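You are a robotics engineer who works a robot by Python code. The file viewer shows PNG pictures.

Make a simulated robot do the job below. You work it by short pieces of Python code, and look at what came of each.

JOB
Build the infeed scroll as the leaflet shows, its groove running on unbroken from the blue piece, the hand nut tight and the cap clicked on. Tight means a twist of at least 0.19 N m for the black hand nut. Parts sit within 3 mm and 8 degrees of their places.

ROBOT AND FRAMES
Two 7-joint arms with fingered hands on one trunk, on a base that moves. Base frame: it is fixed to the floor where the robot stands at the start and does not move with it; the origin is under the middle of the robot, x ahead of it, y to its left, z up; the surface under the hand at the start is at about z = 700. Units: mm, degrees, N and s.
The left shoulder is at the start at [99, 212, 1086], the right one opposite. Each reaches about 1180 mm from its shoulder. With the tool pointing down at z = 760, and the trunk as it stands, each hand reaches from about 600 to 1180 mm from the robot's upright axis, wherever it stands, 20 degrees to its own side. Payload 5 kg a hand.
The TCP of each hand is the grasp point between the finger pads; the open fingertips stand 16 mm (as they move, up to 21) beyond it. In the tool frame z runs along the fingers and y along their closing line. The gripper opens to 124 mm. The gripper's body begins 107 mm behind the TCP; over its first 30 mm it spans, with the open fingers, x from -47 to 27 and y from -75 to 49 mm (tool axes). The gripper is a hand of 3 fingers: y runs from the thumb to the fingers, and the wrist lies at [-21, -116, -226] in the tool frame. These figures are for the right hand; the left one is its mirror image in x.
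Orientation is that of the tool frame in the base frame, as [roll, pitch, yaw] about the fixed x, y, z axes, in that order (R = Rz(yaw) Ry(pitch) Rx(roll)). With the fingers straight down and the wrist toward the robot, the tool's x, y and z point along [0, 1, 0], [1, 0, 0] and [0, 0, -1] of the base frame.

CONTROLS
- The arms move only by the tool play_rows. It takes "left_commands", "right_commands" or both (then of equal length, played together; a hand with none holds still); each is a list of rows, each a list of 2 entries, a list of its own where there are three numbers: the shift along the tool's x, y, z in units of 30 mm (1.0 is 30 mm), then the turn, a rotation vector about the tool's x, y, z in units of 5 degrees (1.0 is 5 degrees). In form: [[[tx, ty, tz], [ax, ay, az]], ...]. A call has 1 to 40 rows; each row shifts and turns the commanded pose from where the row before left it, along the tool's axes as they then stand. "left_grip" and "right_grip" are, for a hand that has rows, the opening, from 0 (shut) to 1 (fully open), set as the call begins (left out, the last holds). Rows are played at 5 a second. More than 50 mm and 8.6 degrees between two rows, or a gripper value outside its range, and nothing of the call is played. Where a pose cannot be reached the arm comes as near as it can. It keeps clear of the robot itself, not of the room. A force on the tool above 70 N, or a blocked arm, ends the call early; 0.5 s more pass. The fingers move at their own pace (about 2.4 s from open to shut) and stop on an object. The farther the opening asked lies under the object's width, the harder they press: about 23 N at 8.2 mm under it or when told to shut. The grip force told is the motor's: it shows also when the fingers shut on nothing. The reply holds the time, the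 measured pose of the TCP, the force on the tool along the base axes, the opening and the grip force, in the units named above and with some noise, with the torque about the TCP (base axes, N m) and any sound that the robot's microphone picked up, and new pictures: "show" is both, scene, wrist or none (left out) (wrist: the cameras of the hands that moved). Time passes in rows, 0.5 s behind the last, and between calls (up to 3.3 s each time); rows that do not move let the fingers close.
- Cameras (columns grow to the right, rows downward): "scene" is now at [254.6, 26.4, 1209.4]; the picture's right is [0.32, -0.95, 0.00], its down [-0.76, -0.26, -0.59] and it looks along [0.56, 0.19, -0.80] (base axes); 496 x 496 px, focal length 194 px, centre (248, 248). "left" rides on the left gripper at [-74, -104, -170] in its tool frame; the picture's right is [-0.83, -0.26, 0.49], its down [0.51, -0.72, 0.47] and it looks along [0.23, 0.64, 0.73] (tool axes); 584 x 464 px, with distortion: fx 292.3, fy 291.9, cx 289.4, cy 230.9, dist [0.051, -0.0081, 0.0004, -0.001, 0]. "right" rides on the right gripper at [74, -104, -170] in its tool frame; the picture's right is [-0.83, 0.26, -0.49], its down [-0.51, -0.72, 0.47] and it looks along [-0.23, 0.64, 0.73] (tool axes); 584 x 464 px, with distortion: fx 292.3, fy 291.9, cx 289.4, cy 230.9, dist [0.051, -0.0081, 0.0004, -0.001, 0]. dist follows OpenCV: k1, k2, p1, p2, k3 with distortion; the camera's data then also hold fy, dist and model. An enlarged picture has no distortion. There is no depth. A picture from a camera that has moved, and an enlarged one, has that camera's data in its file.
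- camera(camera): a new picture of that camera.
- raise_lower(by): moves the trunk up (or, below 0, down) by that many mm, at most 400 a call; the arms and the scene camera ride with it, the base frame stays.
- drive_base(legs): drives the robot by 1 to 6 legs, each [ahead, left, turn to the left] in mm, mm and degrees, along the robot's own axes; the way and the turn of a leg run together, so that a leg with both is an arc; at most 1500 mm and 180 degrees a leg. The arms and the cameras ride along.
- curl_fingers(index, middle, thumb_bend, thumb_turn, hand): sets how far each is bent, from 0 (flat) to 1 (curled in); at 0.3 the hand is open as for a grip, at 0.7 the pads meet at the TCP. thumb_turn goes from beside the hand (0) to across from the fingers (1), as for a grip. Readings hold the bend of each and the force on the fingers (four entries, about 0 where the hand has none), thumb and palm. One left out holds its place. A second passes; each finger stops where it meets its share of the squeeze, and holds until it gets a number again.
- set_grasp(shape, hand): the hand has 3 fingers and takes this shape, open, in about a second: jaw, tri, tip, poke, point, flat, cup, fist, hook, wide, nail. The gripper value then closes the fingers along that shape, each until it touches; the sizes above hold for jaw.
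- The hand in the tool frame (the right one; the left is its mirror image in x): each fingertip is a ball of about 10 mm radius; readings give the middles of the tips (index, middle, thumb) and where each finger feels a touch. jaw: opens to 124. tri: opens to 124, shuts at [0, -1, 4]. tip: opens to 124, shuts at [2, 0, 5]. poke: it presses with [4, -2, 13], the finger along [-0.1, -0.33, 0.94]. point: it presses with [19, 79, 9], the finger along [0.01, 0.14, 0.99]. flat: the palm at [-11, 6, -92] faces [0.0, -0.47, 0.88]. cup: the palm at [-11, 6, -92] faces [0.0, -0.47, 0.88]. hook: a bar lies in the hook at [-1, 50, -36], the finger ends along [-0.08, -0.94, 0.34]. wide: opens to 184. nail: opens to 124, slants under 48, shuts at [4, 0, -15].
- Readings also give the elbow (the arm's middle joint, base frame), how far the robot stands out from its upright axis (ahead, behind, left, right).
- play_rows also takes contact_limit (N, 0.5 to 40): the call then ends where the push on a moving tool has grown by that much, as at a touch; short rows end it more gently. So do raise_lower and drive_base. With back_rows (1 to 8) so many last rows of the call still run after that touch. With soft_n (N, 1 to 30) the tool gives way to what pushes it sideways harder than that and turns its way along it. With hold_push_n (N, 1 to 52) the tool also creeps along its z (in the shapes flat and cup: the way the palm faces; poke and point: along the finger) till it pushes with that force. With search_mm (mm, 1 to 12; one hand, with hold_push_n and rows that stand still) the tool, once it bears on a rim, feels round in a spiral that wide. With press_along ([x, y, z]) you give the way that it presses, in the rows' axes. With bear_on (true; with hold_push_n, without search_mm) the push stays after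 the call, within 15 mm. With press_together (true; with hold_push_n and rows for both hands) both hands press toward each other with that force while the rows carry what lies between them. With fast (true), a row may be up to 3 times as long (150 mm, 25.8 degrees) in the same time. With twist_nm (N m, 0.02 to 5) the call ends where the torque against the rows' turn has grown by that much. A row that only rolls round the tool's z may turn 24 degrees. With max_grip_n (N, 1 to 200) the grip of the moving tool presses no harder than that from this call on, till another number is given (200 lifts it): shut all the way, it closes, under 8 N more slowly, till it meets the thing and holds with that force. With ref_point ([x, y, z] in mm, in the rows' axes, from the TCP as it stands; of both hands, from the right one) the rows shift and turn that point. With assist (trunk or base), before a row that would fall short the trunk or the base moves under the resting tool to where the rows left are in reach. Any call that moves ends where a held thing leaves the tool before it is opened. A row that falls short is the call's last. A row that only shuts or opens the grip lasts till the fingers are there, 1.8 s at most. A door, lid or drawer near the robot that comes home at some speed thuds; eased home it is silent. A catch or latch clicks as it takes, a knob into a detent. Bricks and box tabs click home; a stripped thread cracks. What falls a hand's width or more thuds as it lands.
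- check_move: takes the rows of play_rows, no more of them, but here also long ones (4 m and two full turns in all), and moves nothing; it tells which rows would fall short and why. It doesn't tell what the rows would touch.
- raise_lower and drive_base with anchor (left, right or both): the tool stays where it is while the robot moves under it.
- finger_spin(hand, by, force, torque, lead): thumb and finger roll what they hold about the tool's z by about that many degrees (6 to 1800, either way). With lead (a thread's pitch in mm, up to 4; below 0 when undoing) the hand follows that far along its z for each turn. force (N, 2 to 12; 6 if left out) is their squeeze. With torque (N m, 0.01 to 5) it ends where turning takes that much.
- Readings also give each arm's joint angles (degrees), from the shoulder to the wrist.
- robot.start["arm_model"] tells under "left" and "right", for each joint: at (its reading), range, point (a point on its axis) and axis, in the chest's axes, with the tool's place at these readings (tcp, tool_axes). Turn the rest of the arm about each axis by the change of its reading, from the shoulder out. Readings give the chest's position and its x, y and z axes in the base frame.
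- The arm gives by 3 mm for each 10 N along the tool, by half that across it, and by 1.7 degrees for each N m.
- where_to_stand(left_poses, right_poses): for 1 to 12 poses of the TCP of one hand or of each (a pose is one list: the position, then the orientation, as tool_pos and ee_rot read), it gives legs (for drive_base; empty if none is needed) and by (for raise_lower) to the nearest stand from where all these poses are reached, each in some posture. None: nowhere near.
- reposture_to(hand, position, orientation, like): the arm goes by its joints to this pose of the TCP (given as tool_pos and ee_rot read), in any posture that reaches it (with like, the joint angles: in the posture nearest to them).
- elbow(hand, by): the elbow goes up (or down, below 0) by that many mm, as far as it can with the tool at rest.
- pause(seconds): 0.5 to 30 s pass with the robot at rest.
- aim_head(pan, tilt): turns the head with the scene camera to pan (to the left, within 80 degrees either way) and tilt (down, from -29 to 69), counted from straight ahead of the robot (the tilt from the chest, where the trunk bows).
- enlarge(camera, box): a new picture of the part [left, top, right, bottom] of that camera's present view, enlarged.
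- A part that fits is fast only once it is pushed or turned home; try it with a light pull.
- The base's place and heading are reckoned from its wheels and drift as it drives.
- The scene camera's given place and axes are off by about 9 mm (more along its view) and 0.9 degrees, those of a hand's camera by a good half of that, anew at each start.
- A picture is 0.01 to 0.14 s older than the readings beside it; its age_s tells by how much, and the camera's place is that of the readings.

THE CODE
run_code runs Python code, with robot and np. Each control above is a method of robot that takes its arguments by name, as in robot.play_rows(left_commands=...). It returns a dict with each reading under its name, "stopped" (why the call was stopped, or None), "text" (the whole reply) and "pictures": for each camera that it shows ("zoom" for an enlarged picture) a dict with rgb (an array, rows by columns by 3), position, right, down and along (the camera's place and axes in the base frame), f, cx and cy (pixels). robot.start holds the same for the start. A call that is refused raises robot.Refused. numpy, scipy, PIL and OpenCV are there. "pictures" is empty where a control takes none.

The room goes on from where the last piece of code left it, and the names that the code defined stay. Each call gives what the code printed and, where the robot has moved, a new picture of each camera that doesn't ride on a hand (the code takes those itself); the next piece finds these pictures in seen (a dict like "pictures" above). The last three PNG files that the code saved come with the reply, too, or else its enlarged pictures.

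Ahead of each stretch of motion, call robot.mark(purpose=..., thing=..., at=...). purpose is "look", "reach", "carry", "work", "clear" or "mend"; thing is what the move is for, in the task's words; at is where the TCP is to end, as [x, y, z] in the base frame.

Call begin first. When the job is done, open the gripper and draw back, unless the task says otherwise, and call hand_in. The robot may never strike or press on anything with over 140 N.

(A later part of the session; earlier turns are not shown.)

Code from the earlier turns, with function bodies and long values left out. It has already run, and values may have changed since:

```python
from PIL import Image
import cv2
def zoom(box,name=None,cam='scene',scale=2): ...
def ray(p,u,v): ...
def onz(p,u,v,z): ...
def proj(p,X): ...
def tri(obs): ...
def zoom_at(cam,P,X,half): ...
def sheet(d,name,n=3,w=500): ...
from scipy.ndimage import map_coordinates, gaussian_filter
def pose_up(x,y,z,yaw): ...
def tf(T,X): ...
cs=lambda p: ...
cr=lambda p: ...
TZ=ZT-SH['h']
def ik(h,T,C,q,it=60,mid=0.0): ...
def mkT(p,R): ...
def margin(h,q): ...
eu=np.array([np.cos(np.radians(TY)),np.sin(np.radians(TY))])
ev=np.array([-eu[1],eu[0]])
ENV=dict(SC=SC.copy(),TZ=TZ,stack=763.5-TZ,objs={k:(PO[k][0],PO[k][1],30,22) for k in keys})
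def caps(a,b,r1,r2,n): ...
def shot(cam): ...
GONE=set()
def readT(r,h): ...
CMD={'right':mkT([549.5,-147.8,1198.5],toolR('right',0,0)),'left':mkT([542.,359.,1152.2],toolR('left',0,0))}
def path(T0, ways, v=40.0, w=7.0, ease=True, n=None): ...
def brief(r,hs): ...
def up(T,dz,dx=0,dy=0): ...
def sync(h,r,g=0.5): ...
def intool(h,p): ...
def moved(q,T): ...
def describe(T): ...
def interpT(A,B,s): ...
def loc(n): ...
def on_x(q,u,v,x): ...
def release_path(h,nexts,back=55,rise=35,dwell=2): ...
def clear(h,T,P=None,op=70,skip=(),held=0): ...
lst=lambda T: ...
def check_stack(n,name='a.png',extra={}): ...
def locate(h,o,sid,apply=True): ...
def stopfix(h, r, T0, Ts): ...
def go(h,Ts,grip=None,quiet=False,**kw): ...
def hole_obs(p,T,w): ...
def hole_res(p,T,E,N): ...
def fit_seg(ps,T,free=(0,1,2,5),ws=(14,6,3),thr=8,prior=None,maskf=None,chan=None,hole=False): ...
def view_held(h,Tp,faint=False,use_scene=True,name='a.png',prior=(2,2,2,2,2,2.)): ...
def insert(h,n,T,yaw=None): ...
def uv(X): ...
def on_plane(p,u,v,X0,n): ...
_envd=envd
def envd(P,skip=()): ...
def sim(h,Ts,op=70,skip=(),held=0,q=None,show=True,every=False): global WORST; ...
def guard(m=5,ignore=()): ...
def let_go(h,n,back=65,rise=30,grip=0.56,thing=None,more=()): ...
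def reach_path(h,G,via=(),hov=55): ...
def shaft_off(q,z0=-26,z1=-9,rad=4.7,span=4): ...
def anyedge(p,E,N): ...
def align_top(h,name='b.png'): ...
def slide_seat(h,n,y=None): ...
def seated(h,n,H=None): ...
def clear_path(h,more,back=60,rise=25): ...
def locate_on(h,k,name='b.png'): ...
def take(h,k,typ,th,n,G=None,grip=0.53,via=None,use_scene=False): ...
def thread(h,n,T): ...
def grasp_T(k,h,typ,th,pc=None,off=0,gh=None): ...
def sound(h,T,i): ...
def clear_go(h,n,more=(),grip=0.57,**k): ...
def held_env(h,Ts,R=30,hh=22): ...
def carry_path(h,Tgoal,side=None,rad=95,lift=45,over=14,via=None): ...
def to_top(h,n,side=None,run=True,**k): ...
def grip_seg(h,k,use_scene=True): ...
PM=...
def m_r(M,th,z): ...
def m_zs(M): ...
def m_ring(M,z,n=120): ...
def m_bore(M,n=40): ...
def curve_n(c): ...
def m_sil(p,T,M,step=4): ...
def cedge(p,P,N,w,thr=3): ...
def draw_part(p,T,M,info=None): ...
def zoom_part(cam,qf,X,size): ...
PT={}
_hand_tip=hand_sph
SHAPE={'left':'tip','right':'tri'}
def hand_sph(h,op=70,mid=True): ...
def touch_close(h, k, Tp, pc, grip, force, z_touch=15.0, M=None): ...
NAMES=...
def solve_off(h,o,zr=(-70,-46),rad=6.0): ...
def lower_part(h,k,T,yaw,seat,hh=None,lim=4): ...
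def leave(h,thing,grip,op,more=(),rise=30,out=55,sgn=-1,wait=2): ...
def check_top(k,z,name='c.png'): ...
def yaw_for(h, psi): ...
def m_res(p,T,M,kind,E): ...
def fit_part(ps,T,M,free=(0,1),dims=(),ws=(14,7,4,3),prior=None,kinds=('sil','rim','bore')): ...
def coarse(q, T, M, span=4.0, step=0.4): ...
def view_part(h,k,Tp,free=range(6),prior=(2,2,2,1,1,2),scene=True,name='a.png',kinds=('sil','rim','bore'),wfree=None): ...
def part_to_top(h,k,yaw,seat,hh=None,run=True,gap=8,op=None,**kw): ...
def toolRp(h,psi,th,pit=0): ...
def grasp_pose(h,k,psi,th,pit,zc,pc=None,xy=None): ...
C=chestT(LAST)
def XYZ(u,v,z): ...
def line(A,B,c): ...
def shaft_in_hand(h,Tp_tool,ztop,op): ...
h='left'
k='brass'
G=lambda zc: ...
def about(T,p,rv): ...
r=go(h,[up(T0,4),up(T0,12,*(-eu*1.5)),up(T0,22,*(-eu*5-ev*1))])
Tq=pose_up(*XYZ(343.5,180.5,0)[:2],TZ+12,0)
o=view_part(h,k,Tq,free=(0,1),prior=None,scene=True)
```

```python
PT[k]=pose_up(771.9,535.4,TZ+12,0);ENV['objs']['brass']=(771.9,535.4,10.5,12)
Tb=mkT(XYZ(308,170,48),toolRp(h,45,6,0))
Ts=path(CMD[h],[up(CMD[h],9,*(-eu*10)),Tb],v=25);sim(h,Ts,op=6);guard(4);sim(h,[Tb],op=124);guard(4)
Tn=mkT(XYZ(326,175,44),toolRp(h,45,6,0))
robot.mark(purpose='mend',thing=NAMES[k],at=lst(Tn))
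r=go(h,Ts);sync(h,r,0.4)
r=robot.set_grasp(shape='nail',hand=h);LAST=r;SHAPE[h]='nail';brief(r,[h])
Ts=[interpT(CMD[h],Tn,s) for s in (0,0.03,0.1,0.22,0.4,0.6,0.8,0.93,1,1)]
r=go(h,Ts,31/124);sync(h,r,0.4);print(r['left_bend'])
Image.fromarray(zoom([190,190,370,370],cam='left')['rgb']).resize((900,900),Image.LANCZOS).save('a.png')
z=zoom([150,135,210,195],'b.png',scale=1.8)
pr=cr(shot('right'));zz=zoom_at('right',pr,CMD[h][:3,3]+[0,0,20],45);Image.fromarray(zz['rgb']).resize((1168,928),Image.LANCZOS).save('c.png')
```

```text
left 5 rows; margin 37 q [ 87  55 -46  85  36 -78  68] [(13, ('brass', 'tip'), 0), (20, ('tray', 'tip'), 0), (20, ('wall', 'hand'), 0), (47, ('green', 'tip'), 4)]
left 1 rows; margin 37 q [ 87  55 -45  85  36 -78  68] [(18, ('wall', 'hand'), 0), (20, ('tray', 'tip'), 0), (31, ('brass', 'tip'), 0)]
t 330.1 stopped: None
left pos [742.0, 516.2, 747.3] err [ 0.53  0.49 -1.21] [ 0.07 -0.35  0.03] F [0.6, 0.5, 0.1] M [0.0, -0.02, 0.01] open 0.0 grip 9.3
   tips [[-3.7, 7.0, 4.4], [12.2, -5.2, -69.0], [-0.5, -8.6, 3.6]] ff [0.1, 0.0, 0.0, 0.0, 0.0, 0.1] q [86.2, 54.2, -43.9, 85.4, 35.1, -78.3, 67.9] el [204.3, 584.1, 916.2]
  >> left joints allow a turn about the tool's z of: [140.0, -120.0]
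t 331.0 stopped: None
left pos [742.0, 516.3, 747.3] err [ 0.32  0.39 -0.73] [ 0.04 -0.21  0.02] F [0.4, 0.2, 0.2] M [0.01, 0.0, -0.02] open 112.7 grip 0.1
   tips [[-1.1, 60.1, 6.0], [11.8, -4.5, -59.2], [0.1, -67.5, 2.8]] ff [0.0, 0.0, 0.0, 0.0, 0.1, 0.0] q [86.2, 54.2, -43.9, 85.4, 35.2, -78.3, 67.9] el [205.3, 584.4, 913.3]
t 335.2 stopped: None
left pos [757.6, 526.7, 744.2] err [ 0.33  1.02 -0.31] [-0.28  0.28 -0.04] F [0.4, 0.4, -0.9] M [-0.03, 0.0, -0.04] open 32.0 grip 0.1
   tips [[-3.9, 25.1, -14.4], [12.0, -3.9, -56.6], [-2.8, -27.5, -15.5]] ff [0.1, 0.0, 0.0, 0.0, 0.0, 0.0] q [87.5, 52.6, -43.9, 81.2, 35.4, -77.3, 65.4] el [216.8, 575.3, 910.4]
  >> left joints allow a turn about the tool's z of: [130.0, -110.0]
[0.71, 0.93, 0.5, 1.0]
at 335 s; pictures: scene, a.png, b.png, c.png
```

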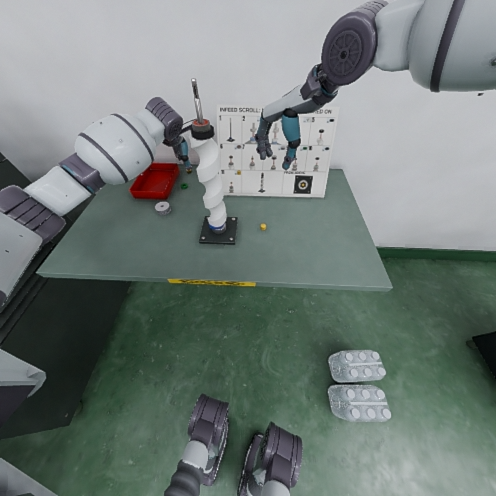

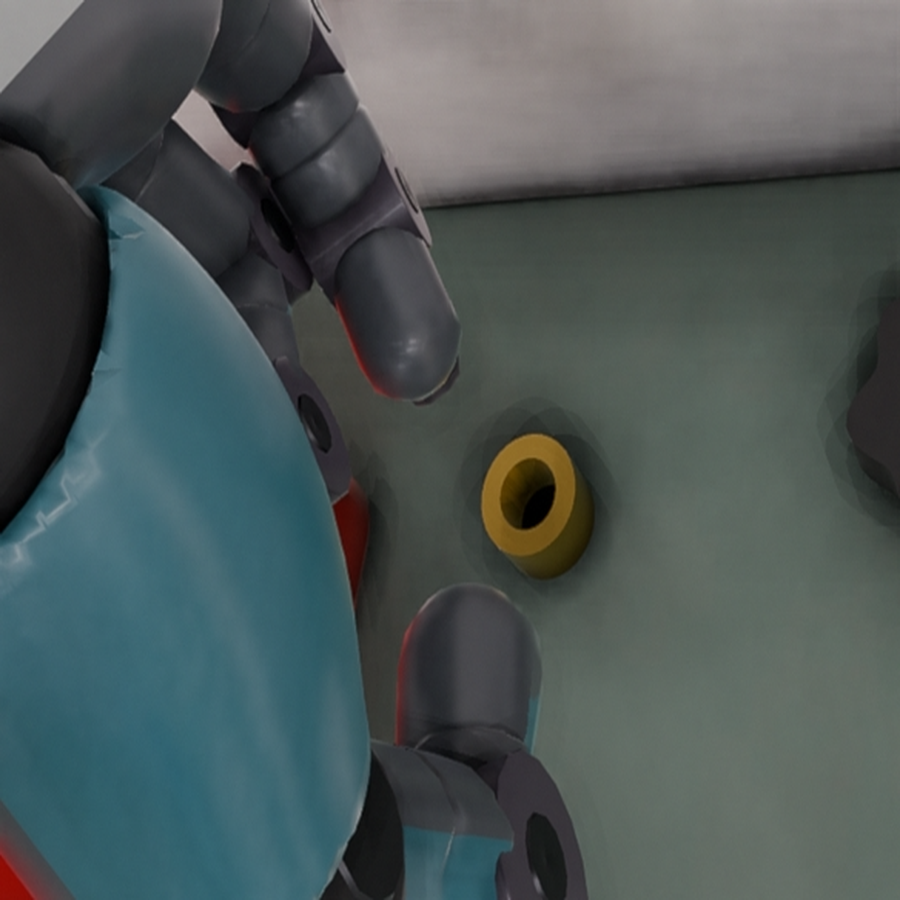

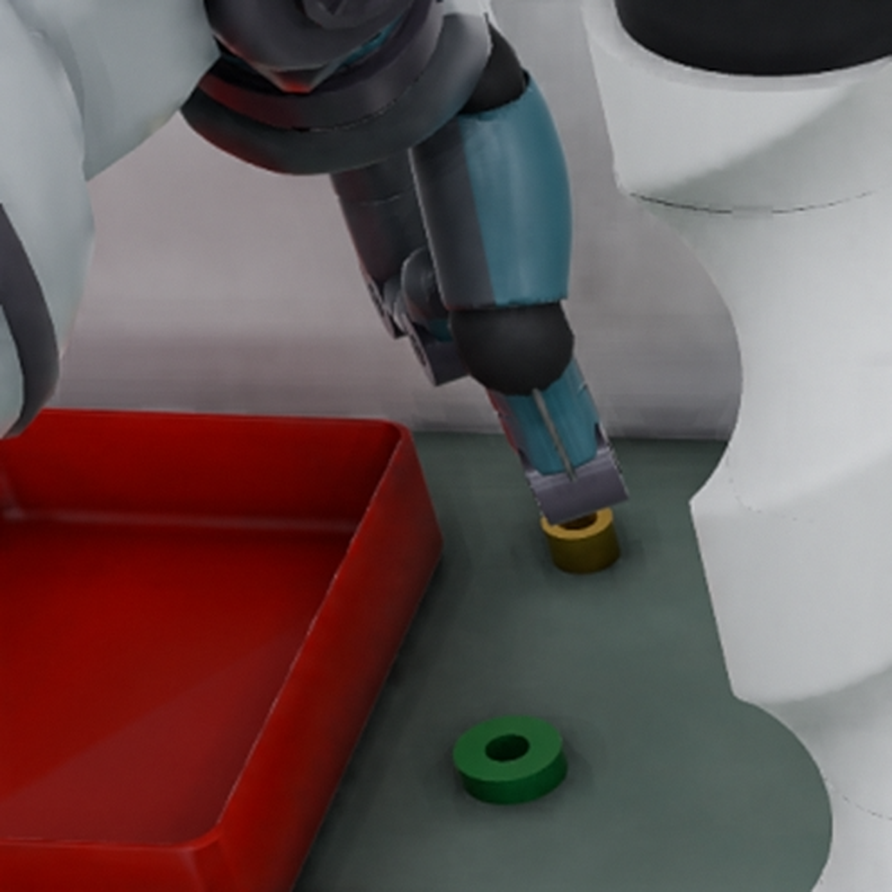

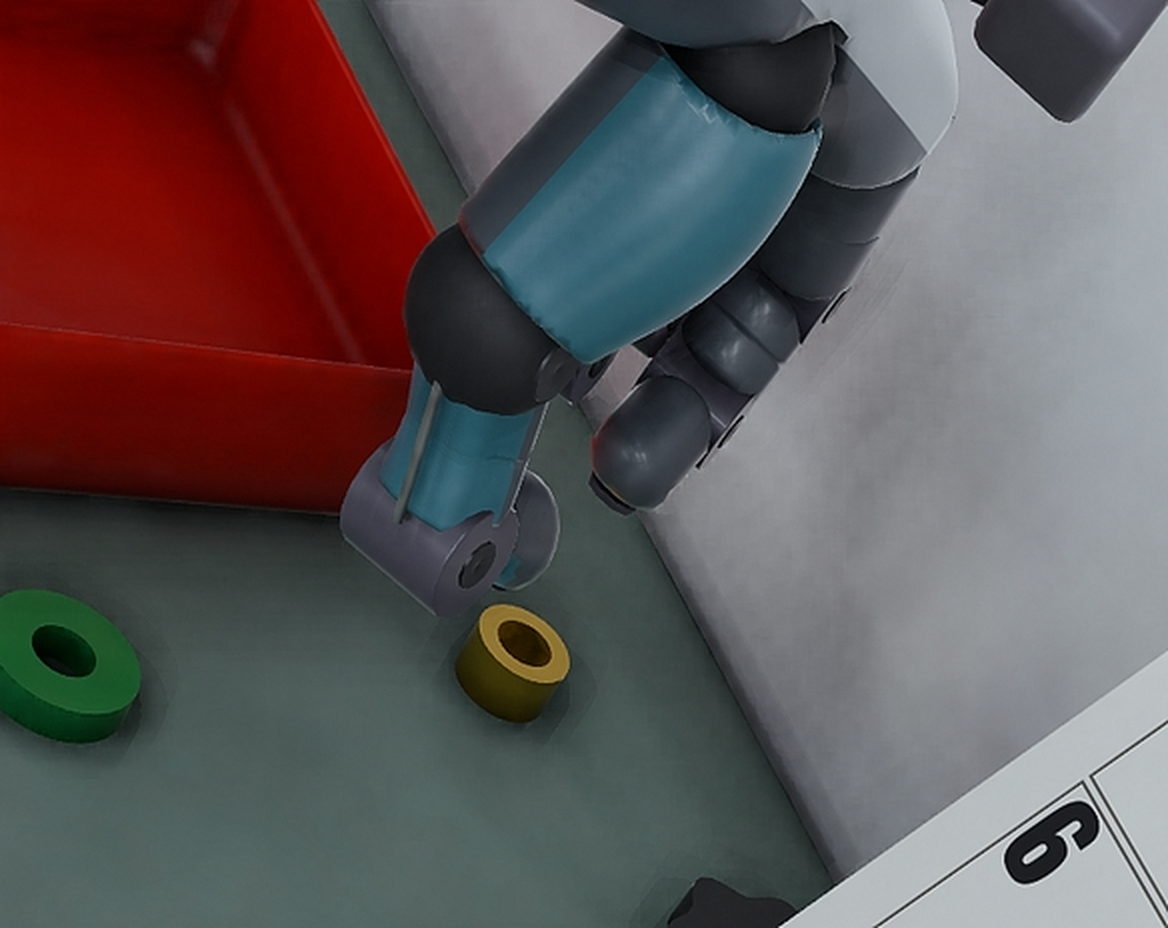

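```python
pl=zoom([170,170,396,350],cam='left');ql=moved(intool(h,pl),CMD[h]);qt=intool(h,pl)
qr=cr(zoom_at('right',cr(shot('right')),CMD[h][:3,3]+[0,0,20],40))
def big(q,name,pts=(),s=2):
    im=cv2.resize(q['rgb'],None,fx=s,fy=s,interpolation=cv2.INTER_CUBIC);im=(255*(im/255.)**.7).astype(np.uint8)
    for X in pts:
        u,v=(proj(q,np.array(X,float))[0]+.5)*s;cv2.circle(im,(int(u),int(v)),4,(255,255,0),1)
    Image.fromarray(im).save(name)
tips=tf(CMD[h],np.array(r['left_fingertips']))
big(ql,'a.png',list(tips)+[PT[k][:3,3]]);big(qr,'b.png',list(tips)+[PT[k][:3,3]])
print(ql['rgb'].shape,qr['rgb'].shape)
```

```text
(462, 584, 3) (462, 584, 3)
at 335 s; pictures: a.png, b.png
```

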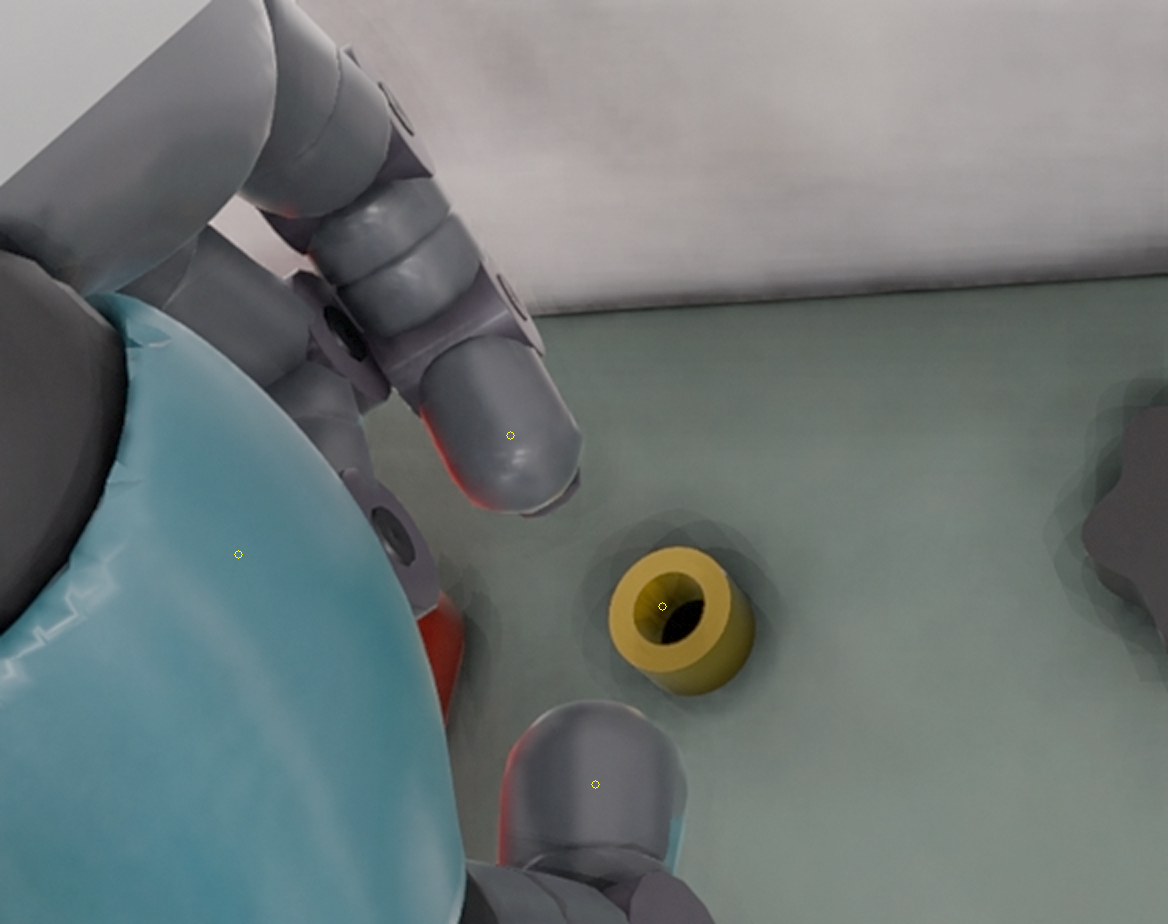

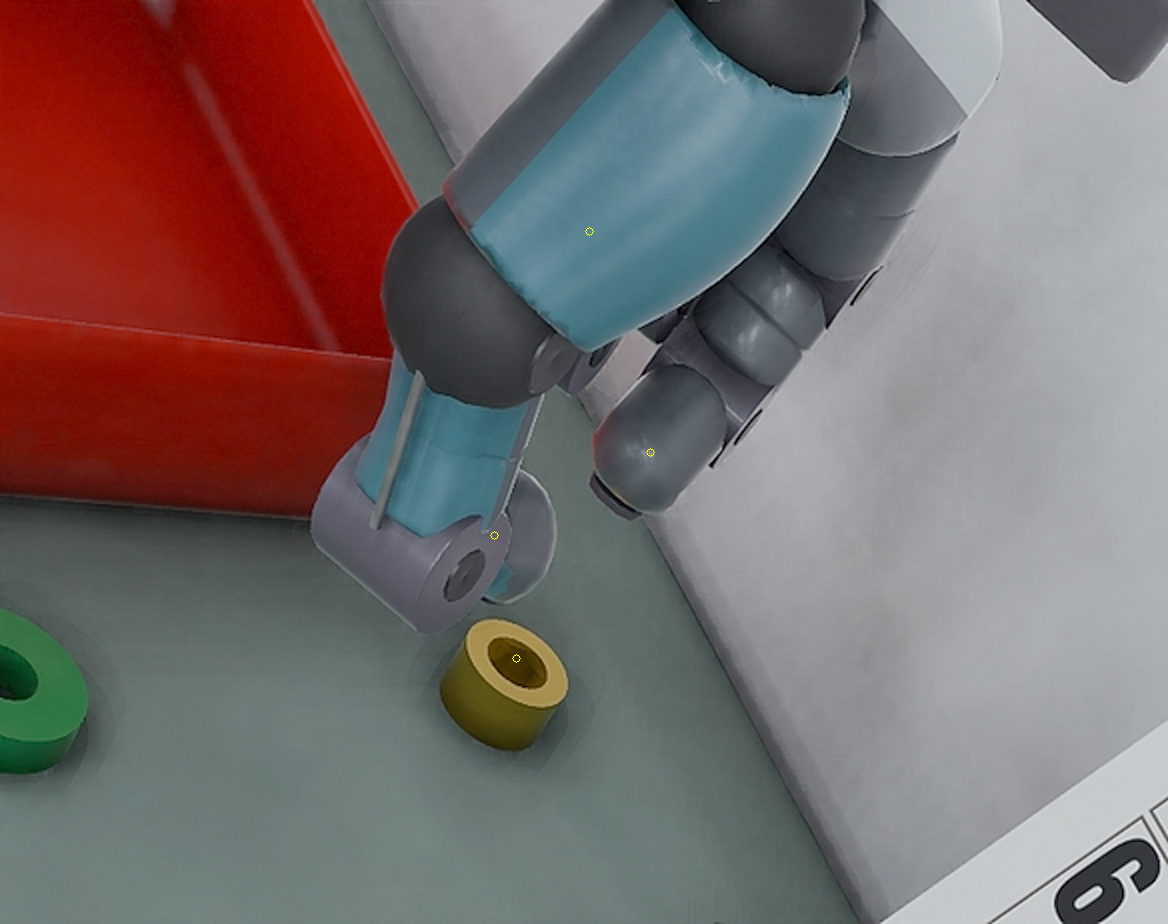

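```python
Ti=np.linalg.inv(CMD[h])
def onx(q,u,v,x):
    d=ray(q,u,v);o_=np.array(q['position']);return o_+d*(x-o_[0])/d[0]
for n,a,b,x in [('iDIP',(513,297),(748,428),-17),('iPIP',(396,108),(865,287),-21),('inail',(556,503),(612,498),-4),('spacer',(670,608),(516,663),0),('mDIP',(393,535),(598,357),3)]:
    X,e=tri([(ql,a[0]/2,a[1]/2),(qr,b[0]/2,b[1]/2)]);print(n,np.round(tf(Ti,X),1),np.round(e,1),'on x',np.round(onx(qt,a[0]/2,a[1]/2,x),1),np.round(X,1))
qrt=moved(qr,Ti)
print('thumb IP',[np.round(onx(qrt,464/2,577/2,x),1) for x in (-13,-15,-17)])
p2=zoom([250,300,376,400],cam='left');q2=intool(h,p2);big(q2,'a.png',[np.array(r['left_fingertips'][2])])
print('mPIP',[np.round(onx(qt,346/2,333/2,x),1) for x in (3,5)])
```

```text
iDIP [-13.3  41.  -20.9] [0. 0.] on x [-17.   32.2 -30.1] [794.2 547.3 766.5]
iPIP [-16.2  56.6 -47.9] [0.1 0.1] on x [-21.   43.3 -58.1] [805.4 558.3 793.5]
inail [-4.7 15.6 -8. ] [0.3 0.3] on x [-4.  17.3 -5.6] [771.2 534.4 752.8]
spacer [-1.3 15.9 32.3] [0.1 0.1] on x [ 0.  18.2 36.3] [771.9 534.  712.3]
mDIP [  4.8   3.9 -35.2] [0.3 0.3] on x [  3.    1.2 -38.9] [754.3 534.9 778.9]
thumb IP [array([-13. , -60. , -27.5]), array([-15. , -65.5, -31.2]), array([-17. , -70.9, -35. ])]
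mPIP [array([  3. ,  33.1, -40.2]), array([  5. ,  36.6, -36.8])]
at 335 s; pictures: a.png
```

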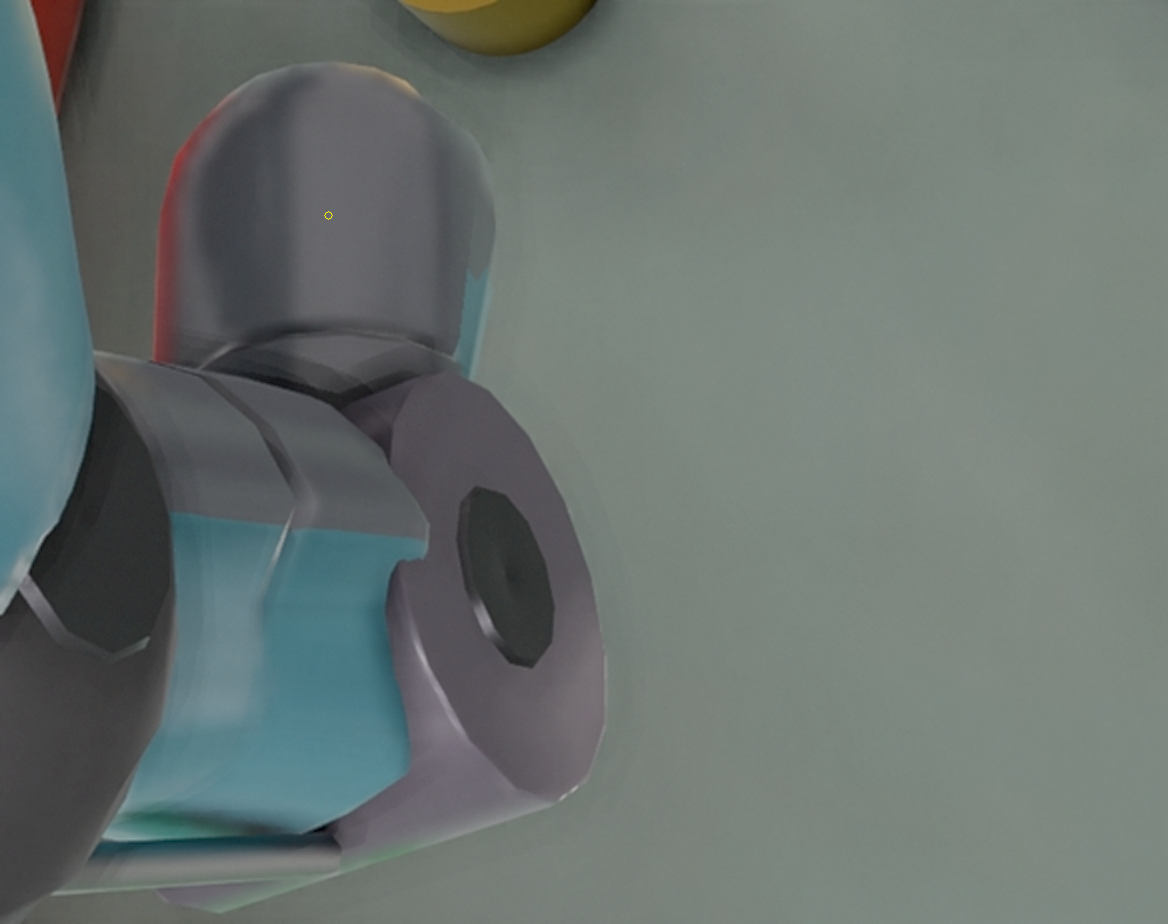

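```python
X,e=tri([(q2,508/2,577/2),(qrt,464/2,577/2)]);print('thumb IP',X,e)
print('table edge',[np.round(uv(onz(ql,a/2,b/2,TZ)),1) for a,b in [(545,316),(850,294),(1160,275)]],[np.round(uv(onz(qr,a/2,b/2,TZ)),1) for a,b in [(650,528),(760,733),(862,920),(370,10)]])
def _hand_nail(h,op=32):
    y=op/2+9.3
    def cylx(x0,x1,yy,z,r): 
        t=np.linspace(0,2*np.pi,10,endpoint=False)
        return np.vstack([np.c_[np.full(10,x),yy+(r-2)*np.cos(t),z+(r-2)*np.sin(t),np.full(10,2)] for x in (x0+1.5,(x0+x1)/2,x1-1.5)])
    S=[caps([4,y,-14.4],[4,y+16,-21],9.7,9.7,3),cylx(-6,14,y+16,-21,10),caps([4,y+16,-21],[6,y*.65+40.5,-48],9.5,10,3),cylx(-5,17,y*.65+40.5,-48,10.5),caps([6,y*.65+40.5,-48],[12,34,-90],11,14,3),
       caps([3,-y-2,-15.5],[1,-y-25,-21],11,11,3),cylx(-13,13,-y-26,-21,12),caps([0,-y-26,-21],[3,-60,-58],12,16,3),caps([3,-60,-58],[3,-45,-100],19,22,3),
       caps([-20,32,-90],[-16,35,-38],14,10,4),cylx(-27,-5,35,-38,10.5),caps([-16,35,-38],[-15,4,-35],9.5,9.5,4),cylx(-26,-4.5,4,-35,10),caps([-15,4,-35],[-12,-4,-68],9.7,9.7,4),
       caps([3,20,-105],[0,-60,-150],24,28,5),caps([-22,20,-105],[-22,-60,-150],22,28,5),
       caps([-21,-70,-165],[-21,-116,-226],42,52,3),caps([74,-104,-170],[20,-95,-185],25,20,3)]
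    S=np.vstack(S)
    if h=='left': S[:,0]*=-1
    return S
_hand_old=hand_sph
def hand_sph(h,op=70,mid=True):
    if SHAPE[h]=='nail': return _hand_nail(h,op) if op<46 else _hand_tip(h,op)
    return _hand_old(h,op)
_envd0=_envd
def _envd(P,skip=()):
    D=_envd0(P,skip)
    if 'tray' in D:
        q_=P[:,:2]-ENV['SC'];U=np.c_[q_@eu,q_@ev];d=np.linalg.norm(np.maximum(np.maximum([156,228.5]-U,U-[341,358]),0),axis=1)-7;dz=P[:,2]-TZ-41
        D['tray']=np.hypot(np.maximum(d,0),np.maximum(dz,0))+np.minimum(np.maximum(d,dz),0)
    return D
o=view_part(h,k,PT[k],free=(0,1),prior=None,scene=False);xy=o['w'][0][:2,3].copy();print(uv(o['w'][0][:3,3]))
pcn=np.array([-3.4,-1.2,-15.])
for psi in (45,50,55):
  for th in (3,5):
    T=grasp_pose('left',k,psi,th,-1,11,pc=pcn+[0,3,0],xy=xy)
    q,e,P=ik('left',T,C,np.array(LAST['left_joint angles']),60,0.025)
    print(th,psi,np.round(q).astype(int),round(margin('left',q).min()),round(e,2),clear('left',T,P,32,('brass',)+tuple(GONE)),shaft_in_hand('left',np.linalg.inv(grasp_pose('left',k,psi,th,-1,11,pc=pcn))@PT[k],1053,20))
```

```text
thumb IP [-11.54 -55.66 -24.48] [np.float64(0.12807277941383385), np.float64(0.12807277941385675)]
table edge [array([406.9, 222.3,   0. ]), array([407.2, 159.7,   0. ]), array([406.7, 106.8,   0. ])] [array([407.6, 228. ,   0. ]), array([407.5, 174.4,   0. ]), array([407.9, 127.3,   0. ]), array([407.1, 373.8,   0. ])]
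w pos [771.77 533.97 712.51] tilt(x,y) [0. 0.] yaw 0.0 shift [-0.13 -1.43  0.  ] [('sil', 111, 123), ('rim', 55, 64), ('bore', 33, 38)]
[342.27 178.78  12.  ]
3 45 [ 87  50 -47  76  32 -74  65] 41 0.0 [(2, 'wall', 'hand'), (5, 'tray', 'hand'), (19, 'table', 'hand')] (np.float64(2.5), np.float64(1069.0), array([  6.,  -2., -30.,   2.]))
5 45 [ 86  51 -46  77  32 -73  66] 42 0.0 [(3, 'wall', 'hand'), (5, 'tray', 'hand'), (18, 'table', 'hand')] (np.float64(3.1), np.float64(1069.0), array([  6.,  -2., -30.,   2.]))
3 50 [ 88  49 -47  76  30 -77  70] 38 0.0 [(3, 'tray', 'hand'), (4, 'wall', 'hand'), (18, 'leaf', 'cam')] (np.float64(2.5), np.float64(1069.0), array([  6.,  -2., -30.,   2.]))
5 50 [ 87  50 -46  77  30 -76  71] 39 0.0 [(2, 'tray', 'hand'), (5, 'wall', 'hand'), (18, 'table', 'hand')] (np.float64(3.1), np.float64(1069.0), array([  6.,  -2., -30.,   2.]))
3 55 [ 88  48 -47  75  28 -81  74] 34 0.0 [(0, 'tray', 'hand'), (7, 'wall', 'hand'), (13, 'leaf', 'cam')] (np.float64(2.5), np.float64(1069.0), array([  6.,  -2., -30.,   2.]))
5 55 [ 87  49 -46  76  28 -79  75] 36 0.0 [(-1, 'tray', 'hand'), (8, 'wall', 'hand'), (18, 'leaf', 'cam')] (np.float64(3.1), np.float64(1069.0), array([  6.,  -2., -30.,   2.]))
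at 335 s; pictures: a.png
```

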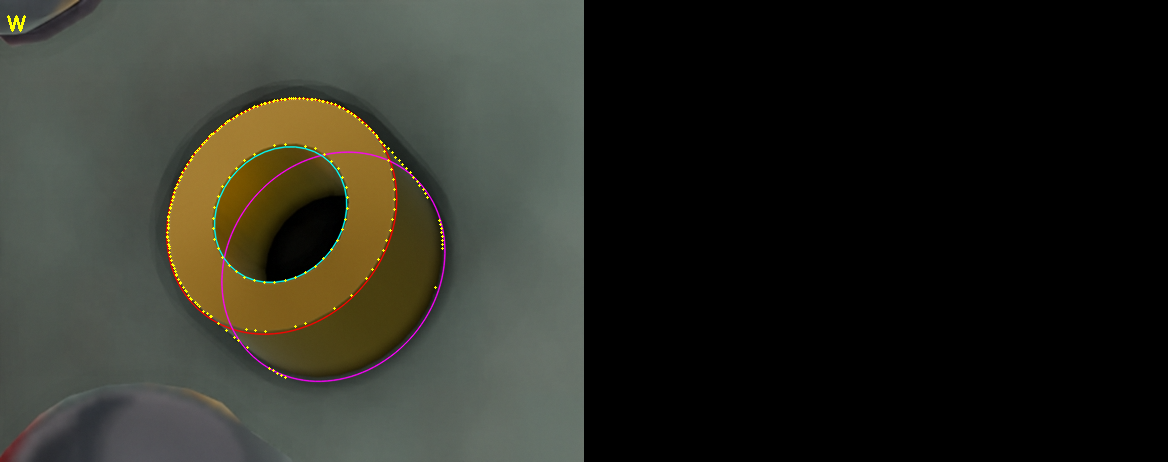

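```python
G=lambda zc,dy=0:grasp_pose(h,k,47,4,-1,zc,pc=pcn+[0,2.5+dy,0],xy=xy)
Ts=path(CMD[h],[G(38,3),G(27)],v=14);sim(h,Ts,op=32,skip=('brass',));guard(2)
robot.mark(purpose='mend',thing=NAMES[k],at=lst(G(11)))
r=go(h,Ts);sync(h,r,0.5)
o=view_part(h,k,pose_up(*xy,TZ+12,0),free=(0,1),prior=None,scene=False);print(np.linalg.inv(CMD[h])@o['w'][0][:,3],tf(CMD[h],pcn))
xy=o['w'][0][:2,3].copy()
r=go(h,[G(19),G(13),G(6)],contact_limit=2.5)
print('pinch centre height at touch',tf(CMD[h],pcn)[2]-TZ)
pl=zoom([190,200,366,340],cam='left');big(moved(intool(h,pl),CMD[h]),'a.png')
qr=cr(zoom_at('right',cr(shot('right')),CMD[h][:3,3]+[0,0,20],40));big(qr,'b.png')
```

```text
left 5 rows; margin 38 q [ 88  51 -47  77  32 -76  67] [(3, ('wall', 'hand'), 4), (5, ('tray', 'hand'), 4), (25, ('leaf', 'cam'), 2)]
t 336.5 stopped: None
left pos [768.0, 533.8, 712.9] err [-1.35 -1.01  0.61] [-0.15  0.14 -0.01] F [0.0, 0.4, 0.0] M [0.04, 0.0, -0.05] open 32.0 grip 0.0
   tips [[-3.9, 25.1, -14.4], [12.0, -3.9, -56.6], [-2.8, -27.5, -15.5]] ff [0.1, 0.1, 0.0, 0.0, 0.0, 0.0] q [87.7, 50.3, -46.1, 76.9, 31.8, -75.9, 66.7] el [227.7, 562.8, 903.8]
  >> left joints allow a turn about the tool's z of: [120.0, -90.0]
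w pos [771.36 533.64 712.51] tilt(x,y) [0. 0.] yaw 0.0 shift [-0.42 -0.34  0.  ] [('sil', 121, 126), ('rim', 63, 66), ('bore', 28, 33)]
[-2.41  1.34  0.27  1.  ] [769.41 531.66 727.77]
t 338.1 stopped: stopped in row 3 (left hand): the force on the tool changed by as much as was asked; the commanded pose now lies on the row's line, as far along as the tool got
left pos [770.2, 534.5, 695.4] err [1.26 0.02 4.11] [-0.07  0.07 -0.01] F [0.0, -0.8, 0.0] M [-0.01, 0.01, -0.03] open 32.1 grip 0.0
   tips [[-5.0, 26.2, -15.9], [12.0, -3.9, -56.6], [-2.9, -26.7, -17.1]] ff [0.1, 0.0, 0.0, 0.0, 0.0, 0.0] q [86.6, 49.7, -46.0, 76.0, 30.9, -74.4, 67.1] el [227.6, 560.4, 898.8]
  >> left joints allow a turn about the tool's z of: [120.0, -90.0]
  >> stopped in row 3 (left hand): the force on the tool changed by as much as was asked; the commanded pose now lies on the row's line, as far along as the tool got
pinch centre height at touch 10.067933567913315
at 338 s; pictures: scene, a.png, b.png
```

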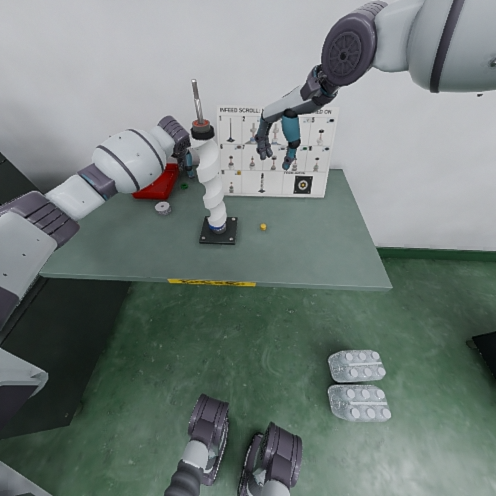

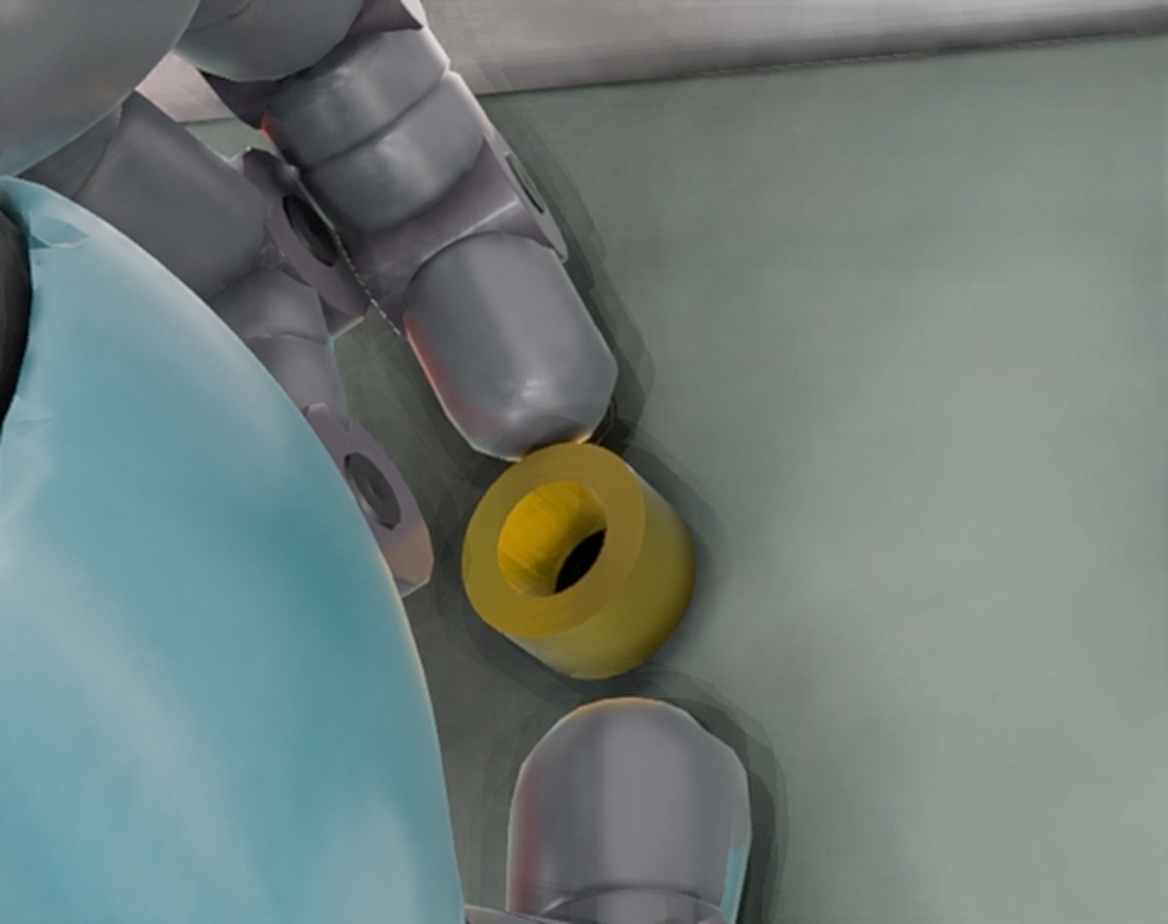

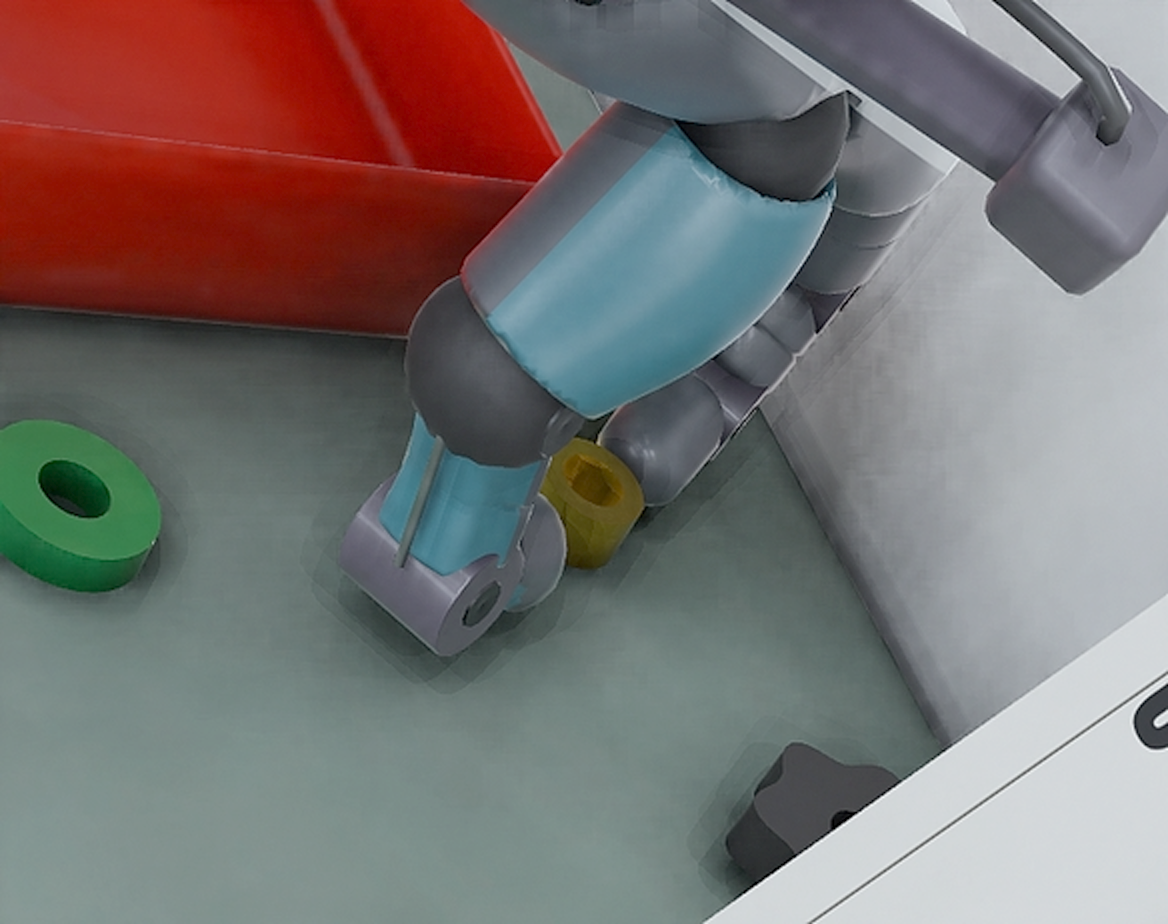

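```python
o=view_part(h,k,pose_up(*xy,TZ+12,0),free=(0,1,2),prior=(3,3,1,1,1,1),scene=False);print(np.round(np.linalg.inv(CMD[h])@o['w'][0][:,3],1))
def still(h,n,grip=None,g=1.0,**kw):
    global LAST
    a={h+'_commands':[[[0,0,0],[0,0,0]]]*n};a.update(kw)
    if grip is not None: a[h+'_grip']=float(grip)
    r=robot.play_rows(**a);LAST=r;brief(r,[h])
    if 'hold_push_n' in kw:
        M=readT(r,h);z=CMD[h][:3,2];CMD[h][:3,3]+=z*((M[:3,3]-CMD[h][:3,3])@z+0.3*kw['hold_push_n'])
    return r
r=still(h,2,hold_push_n=3)
r=still(h,4,0,hold_push_n=3,max_grip_n=5)
print(r['text'][:520])
o=view_part(h,k,o['w'][0],prior=(3,3,2,5,5,2),scene=False);print(np.round(np.linalg.inv(CMD[h])@o['w'][0],2))
pl=zoom([190,200,366,340],cam='left');big(moved(intool(h,pl),CMD[h]),'b.png')
```

```text
w pos [771.3  535.05 711.3 ] tilt(x,y) [0. 0.] yaw 0.0 shift [-0.06  1.41 -1.21] [('sil', 187, 188), ('rim', 66, 66), ('bore', 25, 27)]
[ -2.4   2.3 -15.7   1. ]
t 338.7 stopped: None
left pos [770.2, 534.5, 695.2] err [ 1.26  0.02 -0.2 ] [-0.07  0.07 -0.01] F [0.7, 0.0, 3.7] M [0.02, 0.01, 0.01] open 32.1 grip 0.0
   tips [[-5.0, 26.2, -15.9], [12.0, -3.9, -56.6], [-2.9, -26.7, -17.1]] ff [1.8, 0.0, 0.0, 0.1, 1.8, 0.1] q [86.5, 49.7, -46.0, 75.9, 30.9, -74.4, 67.1] el [226.5, 560.6, 896.3]
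  >> left joints allow a turn about the tool's z of: [120.0, -90.0]
t 340.1 stopped: None
left pos [769.7, 534.6, 693.1] err [ 0.69  0.16 -1.12] [-0.07  0.07 -0.01] F [0.7, -0.1, 1.9] M [-0.01, -0.02, 0.01] open 18.0 grip 5.5
   tips [[-5.0, 17.2, -15.0], [12.2, -4.8, -61.1], [-3.2, -20.4, -18.3]] ff [4.0, 0.0, 0.0, 0.0, 3.5, 0.0] q [86.5, 49.7, -46.0, 75.9, 30.9, -74.3, 67.1] el [226.5, 560.6, 896.3]
  >> left joints allow a turn about the tool's z of: [120.0, -90.0]
time_s: 340.1
left_tool_pos: [769.7, 534.6, 693.1]
left_ee_rot: [179.1, 4.0, 137.0]
left_force: [0.7, -0.1, 1.9]
left_mean force: [-0.03, 0.05, 2.95]
left_torque: [-0.01, -0.02, 0.01]
left_opening: 18.0
left_grip_force: 5.5
left_shape: nail
left_bend: [0.73, 0.95, 0.5, 1.0]
left_finger forces: [4.0, 0.0, 0.0, 0.0, 3.5, 0.0]
left_fingertips: [[-5.0, 17.2, -15.0], [12.2, -4.8, -61.1], [-3.2, -20.4, -18.3]]
left_touch: [[-6.3, 11.4, -11.7], -, [-1.6, -13.2, -15.0]]
left_joint angles: [86.5, 49.7, -46.0, 75.9, 30.9, -7
w pos [768.46 532.56 709.71] tilt(x,y) [0.19 0.39] yaw -0.0 shift [-2.84 -2.49 -1.59] [('sil', 82, 86), ('rim', 30, 34), ('bore', 17, 17)]
[[ -0.73   0.68  -0.07  -1.95]
 [  0.68   0.73   0.02  -1.48]
 [  0.07  -0.03  -1.   -17.47]
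 [  0.     0.     0.     1.  ]]
at 340 s; pictures: scene, a.png, b.png
```

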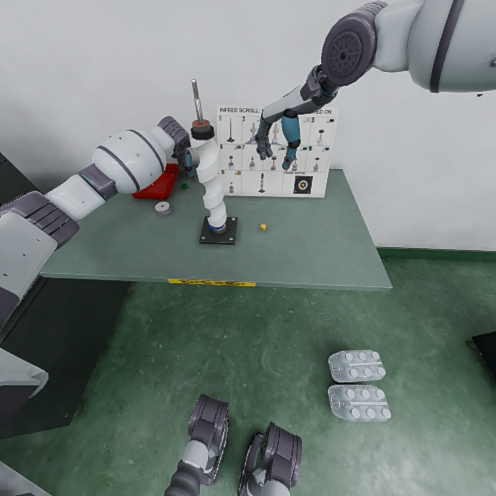

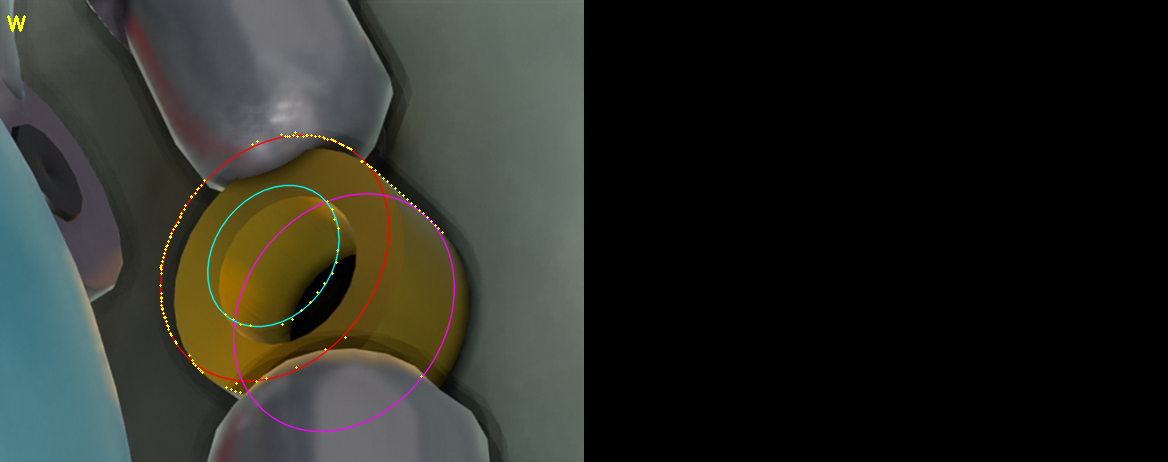

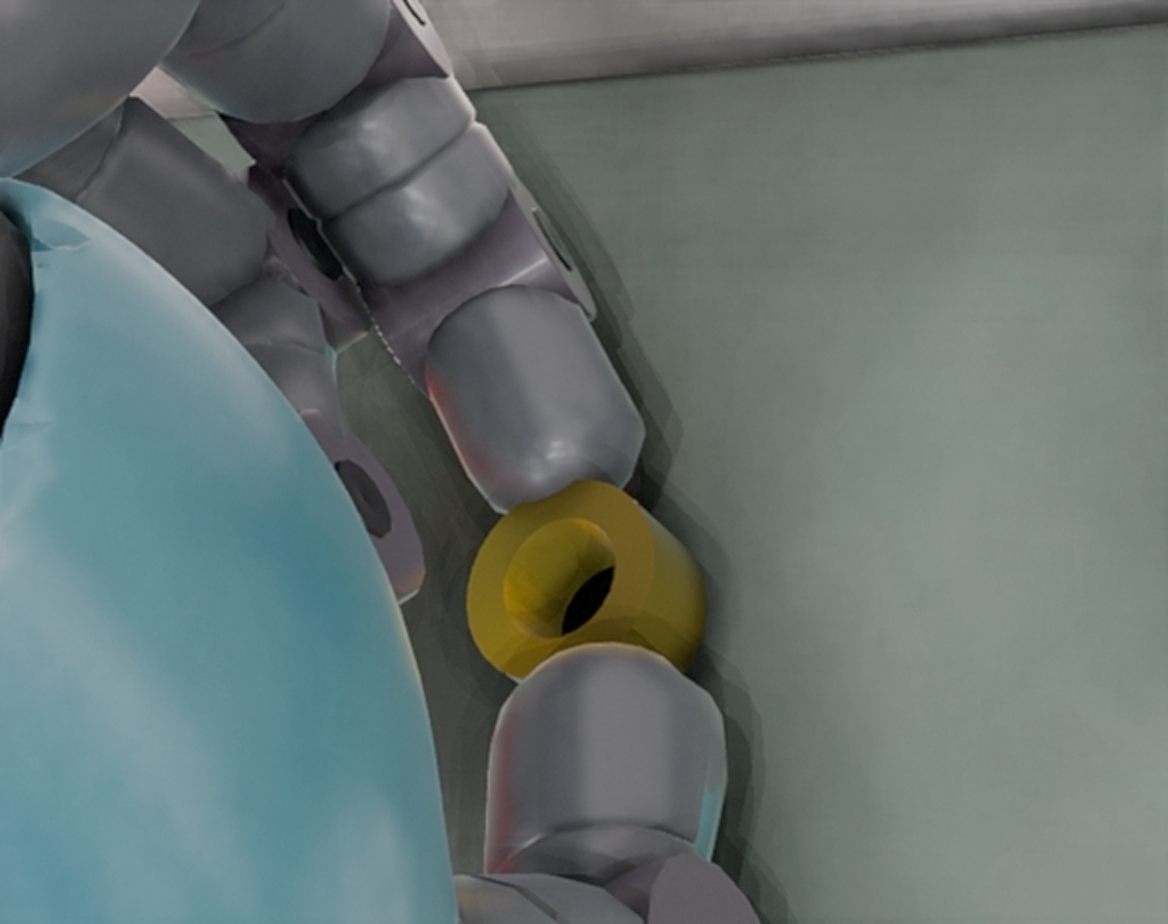

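```python
def keyq(q,k):
    a=gaussian_filter(q['rgb'].astype(float),(.8,.8,0));s=a.sum(2)+12
    if k in('brass','cap'): c=((a[...,0]+a[...,1])/2-a[...,2])/s;m=np.clip((c-.10)/.16,0,1)
    elif k=='green': c=(a[...,1]-a[...,0])/s;m=np.clip((c-.09)/.12,0,1)
    else: return q
    L=a[...,:2].mean(2);L=L/max(np.percentile(L[m>.9],90),1) if (m>.9).any() else L/255
    im=np.stack([m*(70+150*L),m*(70+150*L),(1-m)*90],2);q=dict(q);q['raw']=q['rgb'];q['rgb']=np.clip(im,0,255).astype(np.uint8);return q
def view_key(h,k,Tp,free=range(6),prior=(2,2,2,4,4,2),scene=False,name='a.png',kinds=('sil','rim','bore'),wfree=None):
    M=PM[k];X=tf(Tp,np.array([0,0,-M['h']/2]));out={};ims={}
    for n,q in (('w',zoom_part(h,lambda p:moved(intool(h,p),CMD[h]),X,M['R']*1.45+4)),('s',zoom_part('scene',cs,X,M['R']*1.45+4) if scene else None)):
        if q is None: continue
        qk=keyq(q,k);T,_,i=fit_part([qk],coarse(qk,Tp,M),M,free=wfree if (n=='w' and wfree) else free,prior=prior,kinds=kinds,ws=(6,4,3));out[n]=(T,i,q);ims[n]=draw_part(q,T,M,i);ims[n+'k']=qk['rgb']
        print(n,describe(T),'shift',T[:3,3]-Tp[:3,3],i['each'])
    sheet(ims,name,2,584);return out
o=view_key(h,k,up(o['w'][0],0.5),prior=(3,3,1.5,5,5,2));print(np.round(np.linalg.inv(CMD[h])@o['w'][0],2))
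```

```text
w pos [767.82 530.48 709.95] tilt(x,y) [ 0.53 -0.19] yaw -0.0 shift [-0.63 -2.08 -0.26] [('sil', 111, 111), ('rim', 43, 43), ('bore', 30, 34)]
[[ -0.73   0.68  -0.08  -2.92]
 [  0.68   0.73   0.02  -3.43]
 [  0.07  -0.04  -1.   -17.68]
 [  0.     0.     0.     1.  ]]
at 340 s; pictures: a.png
```

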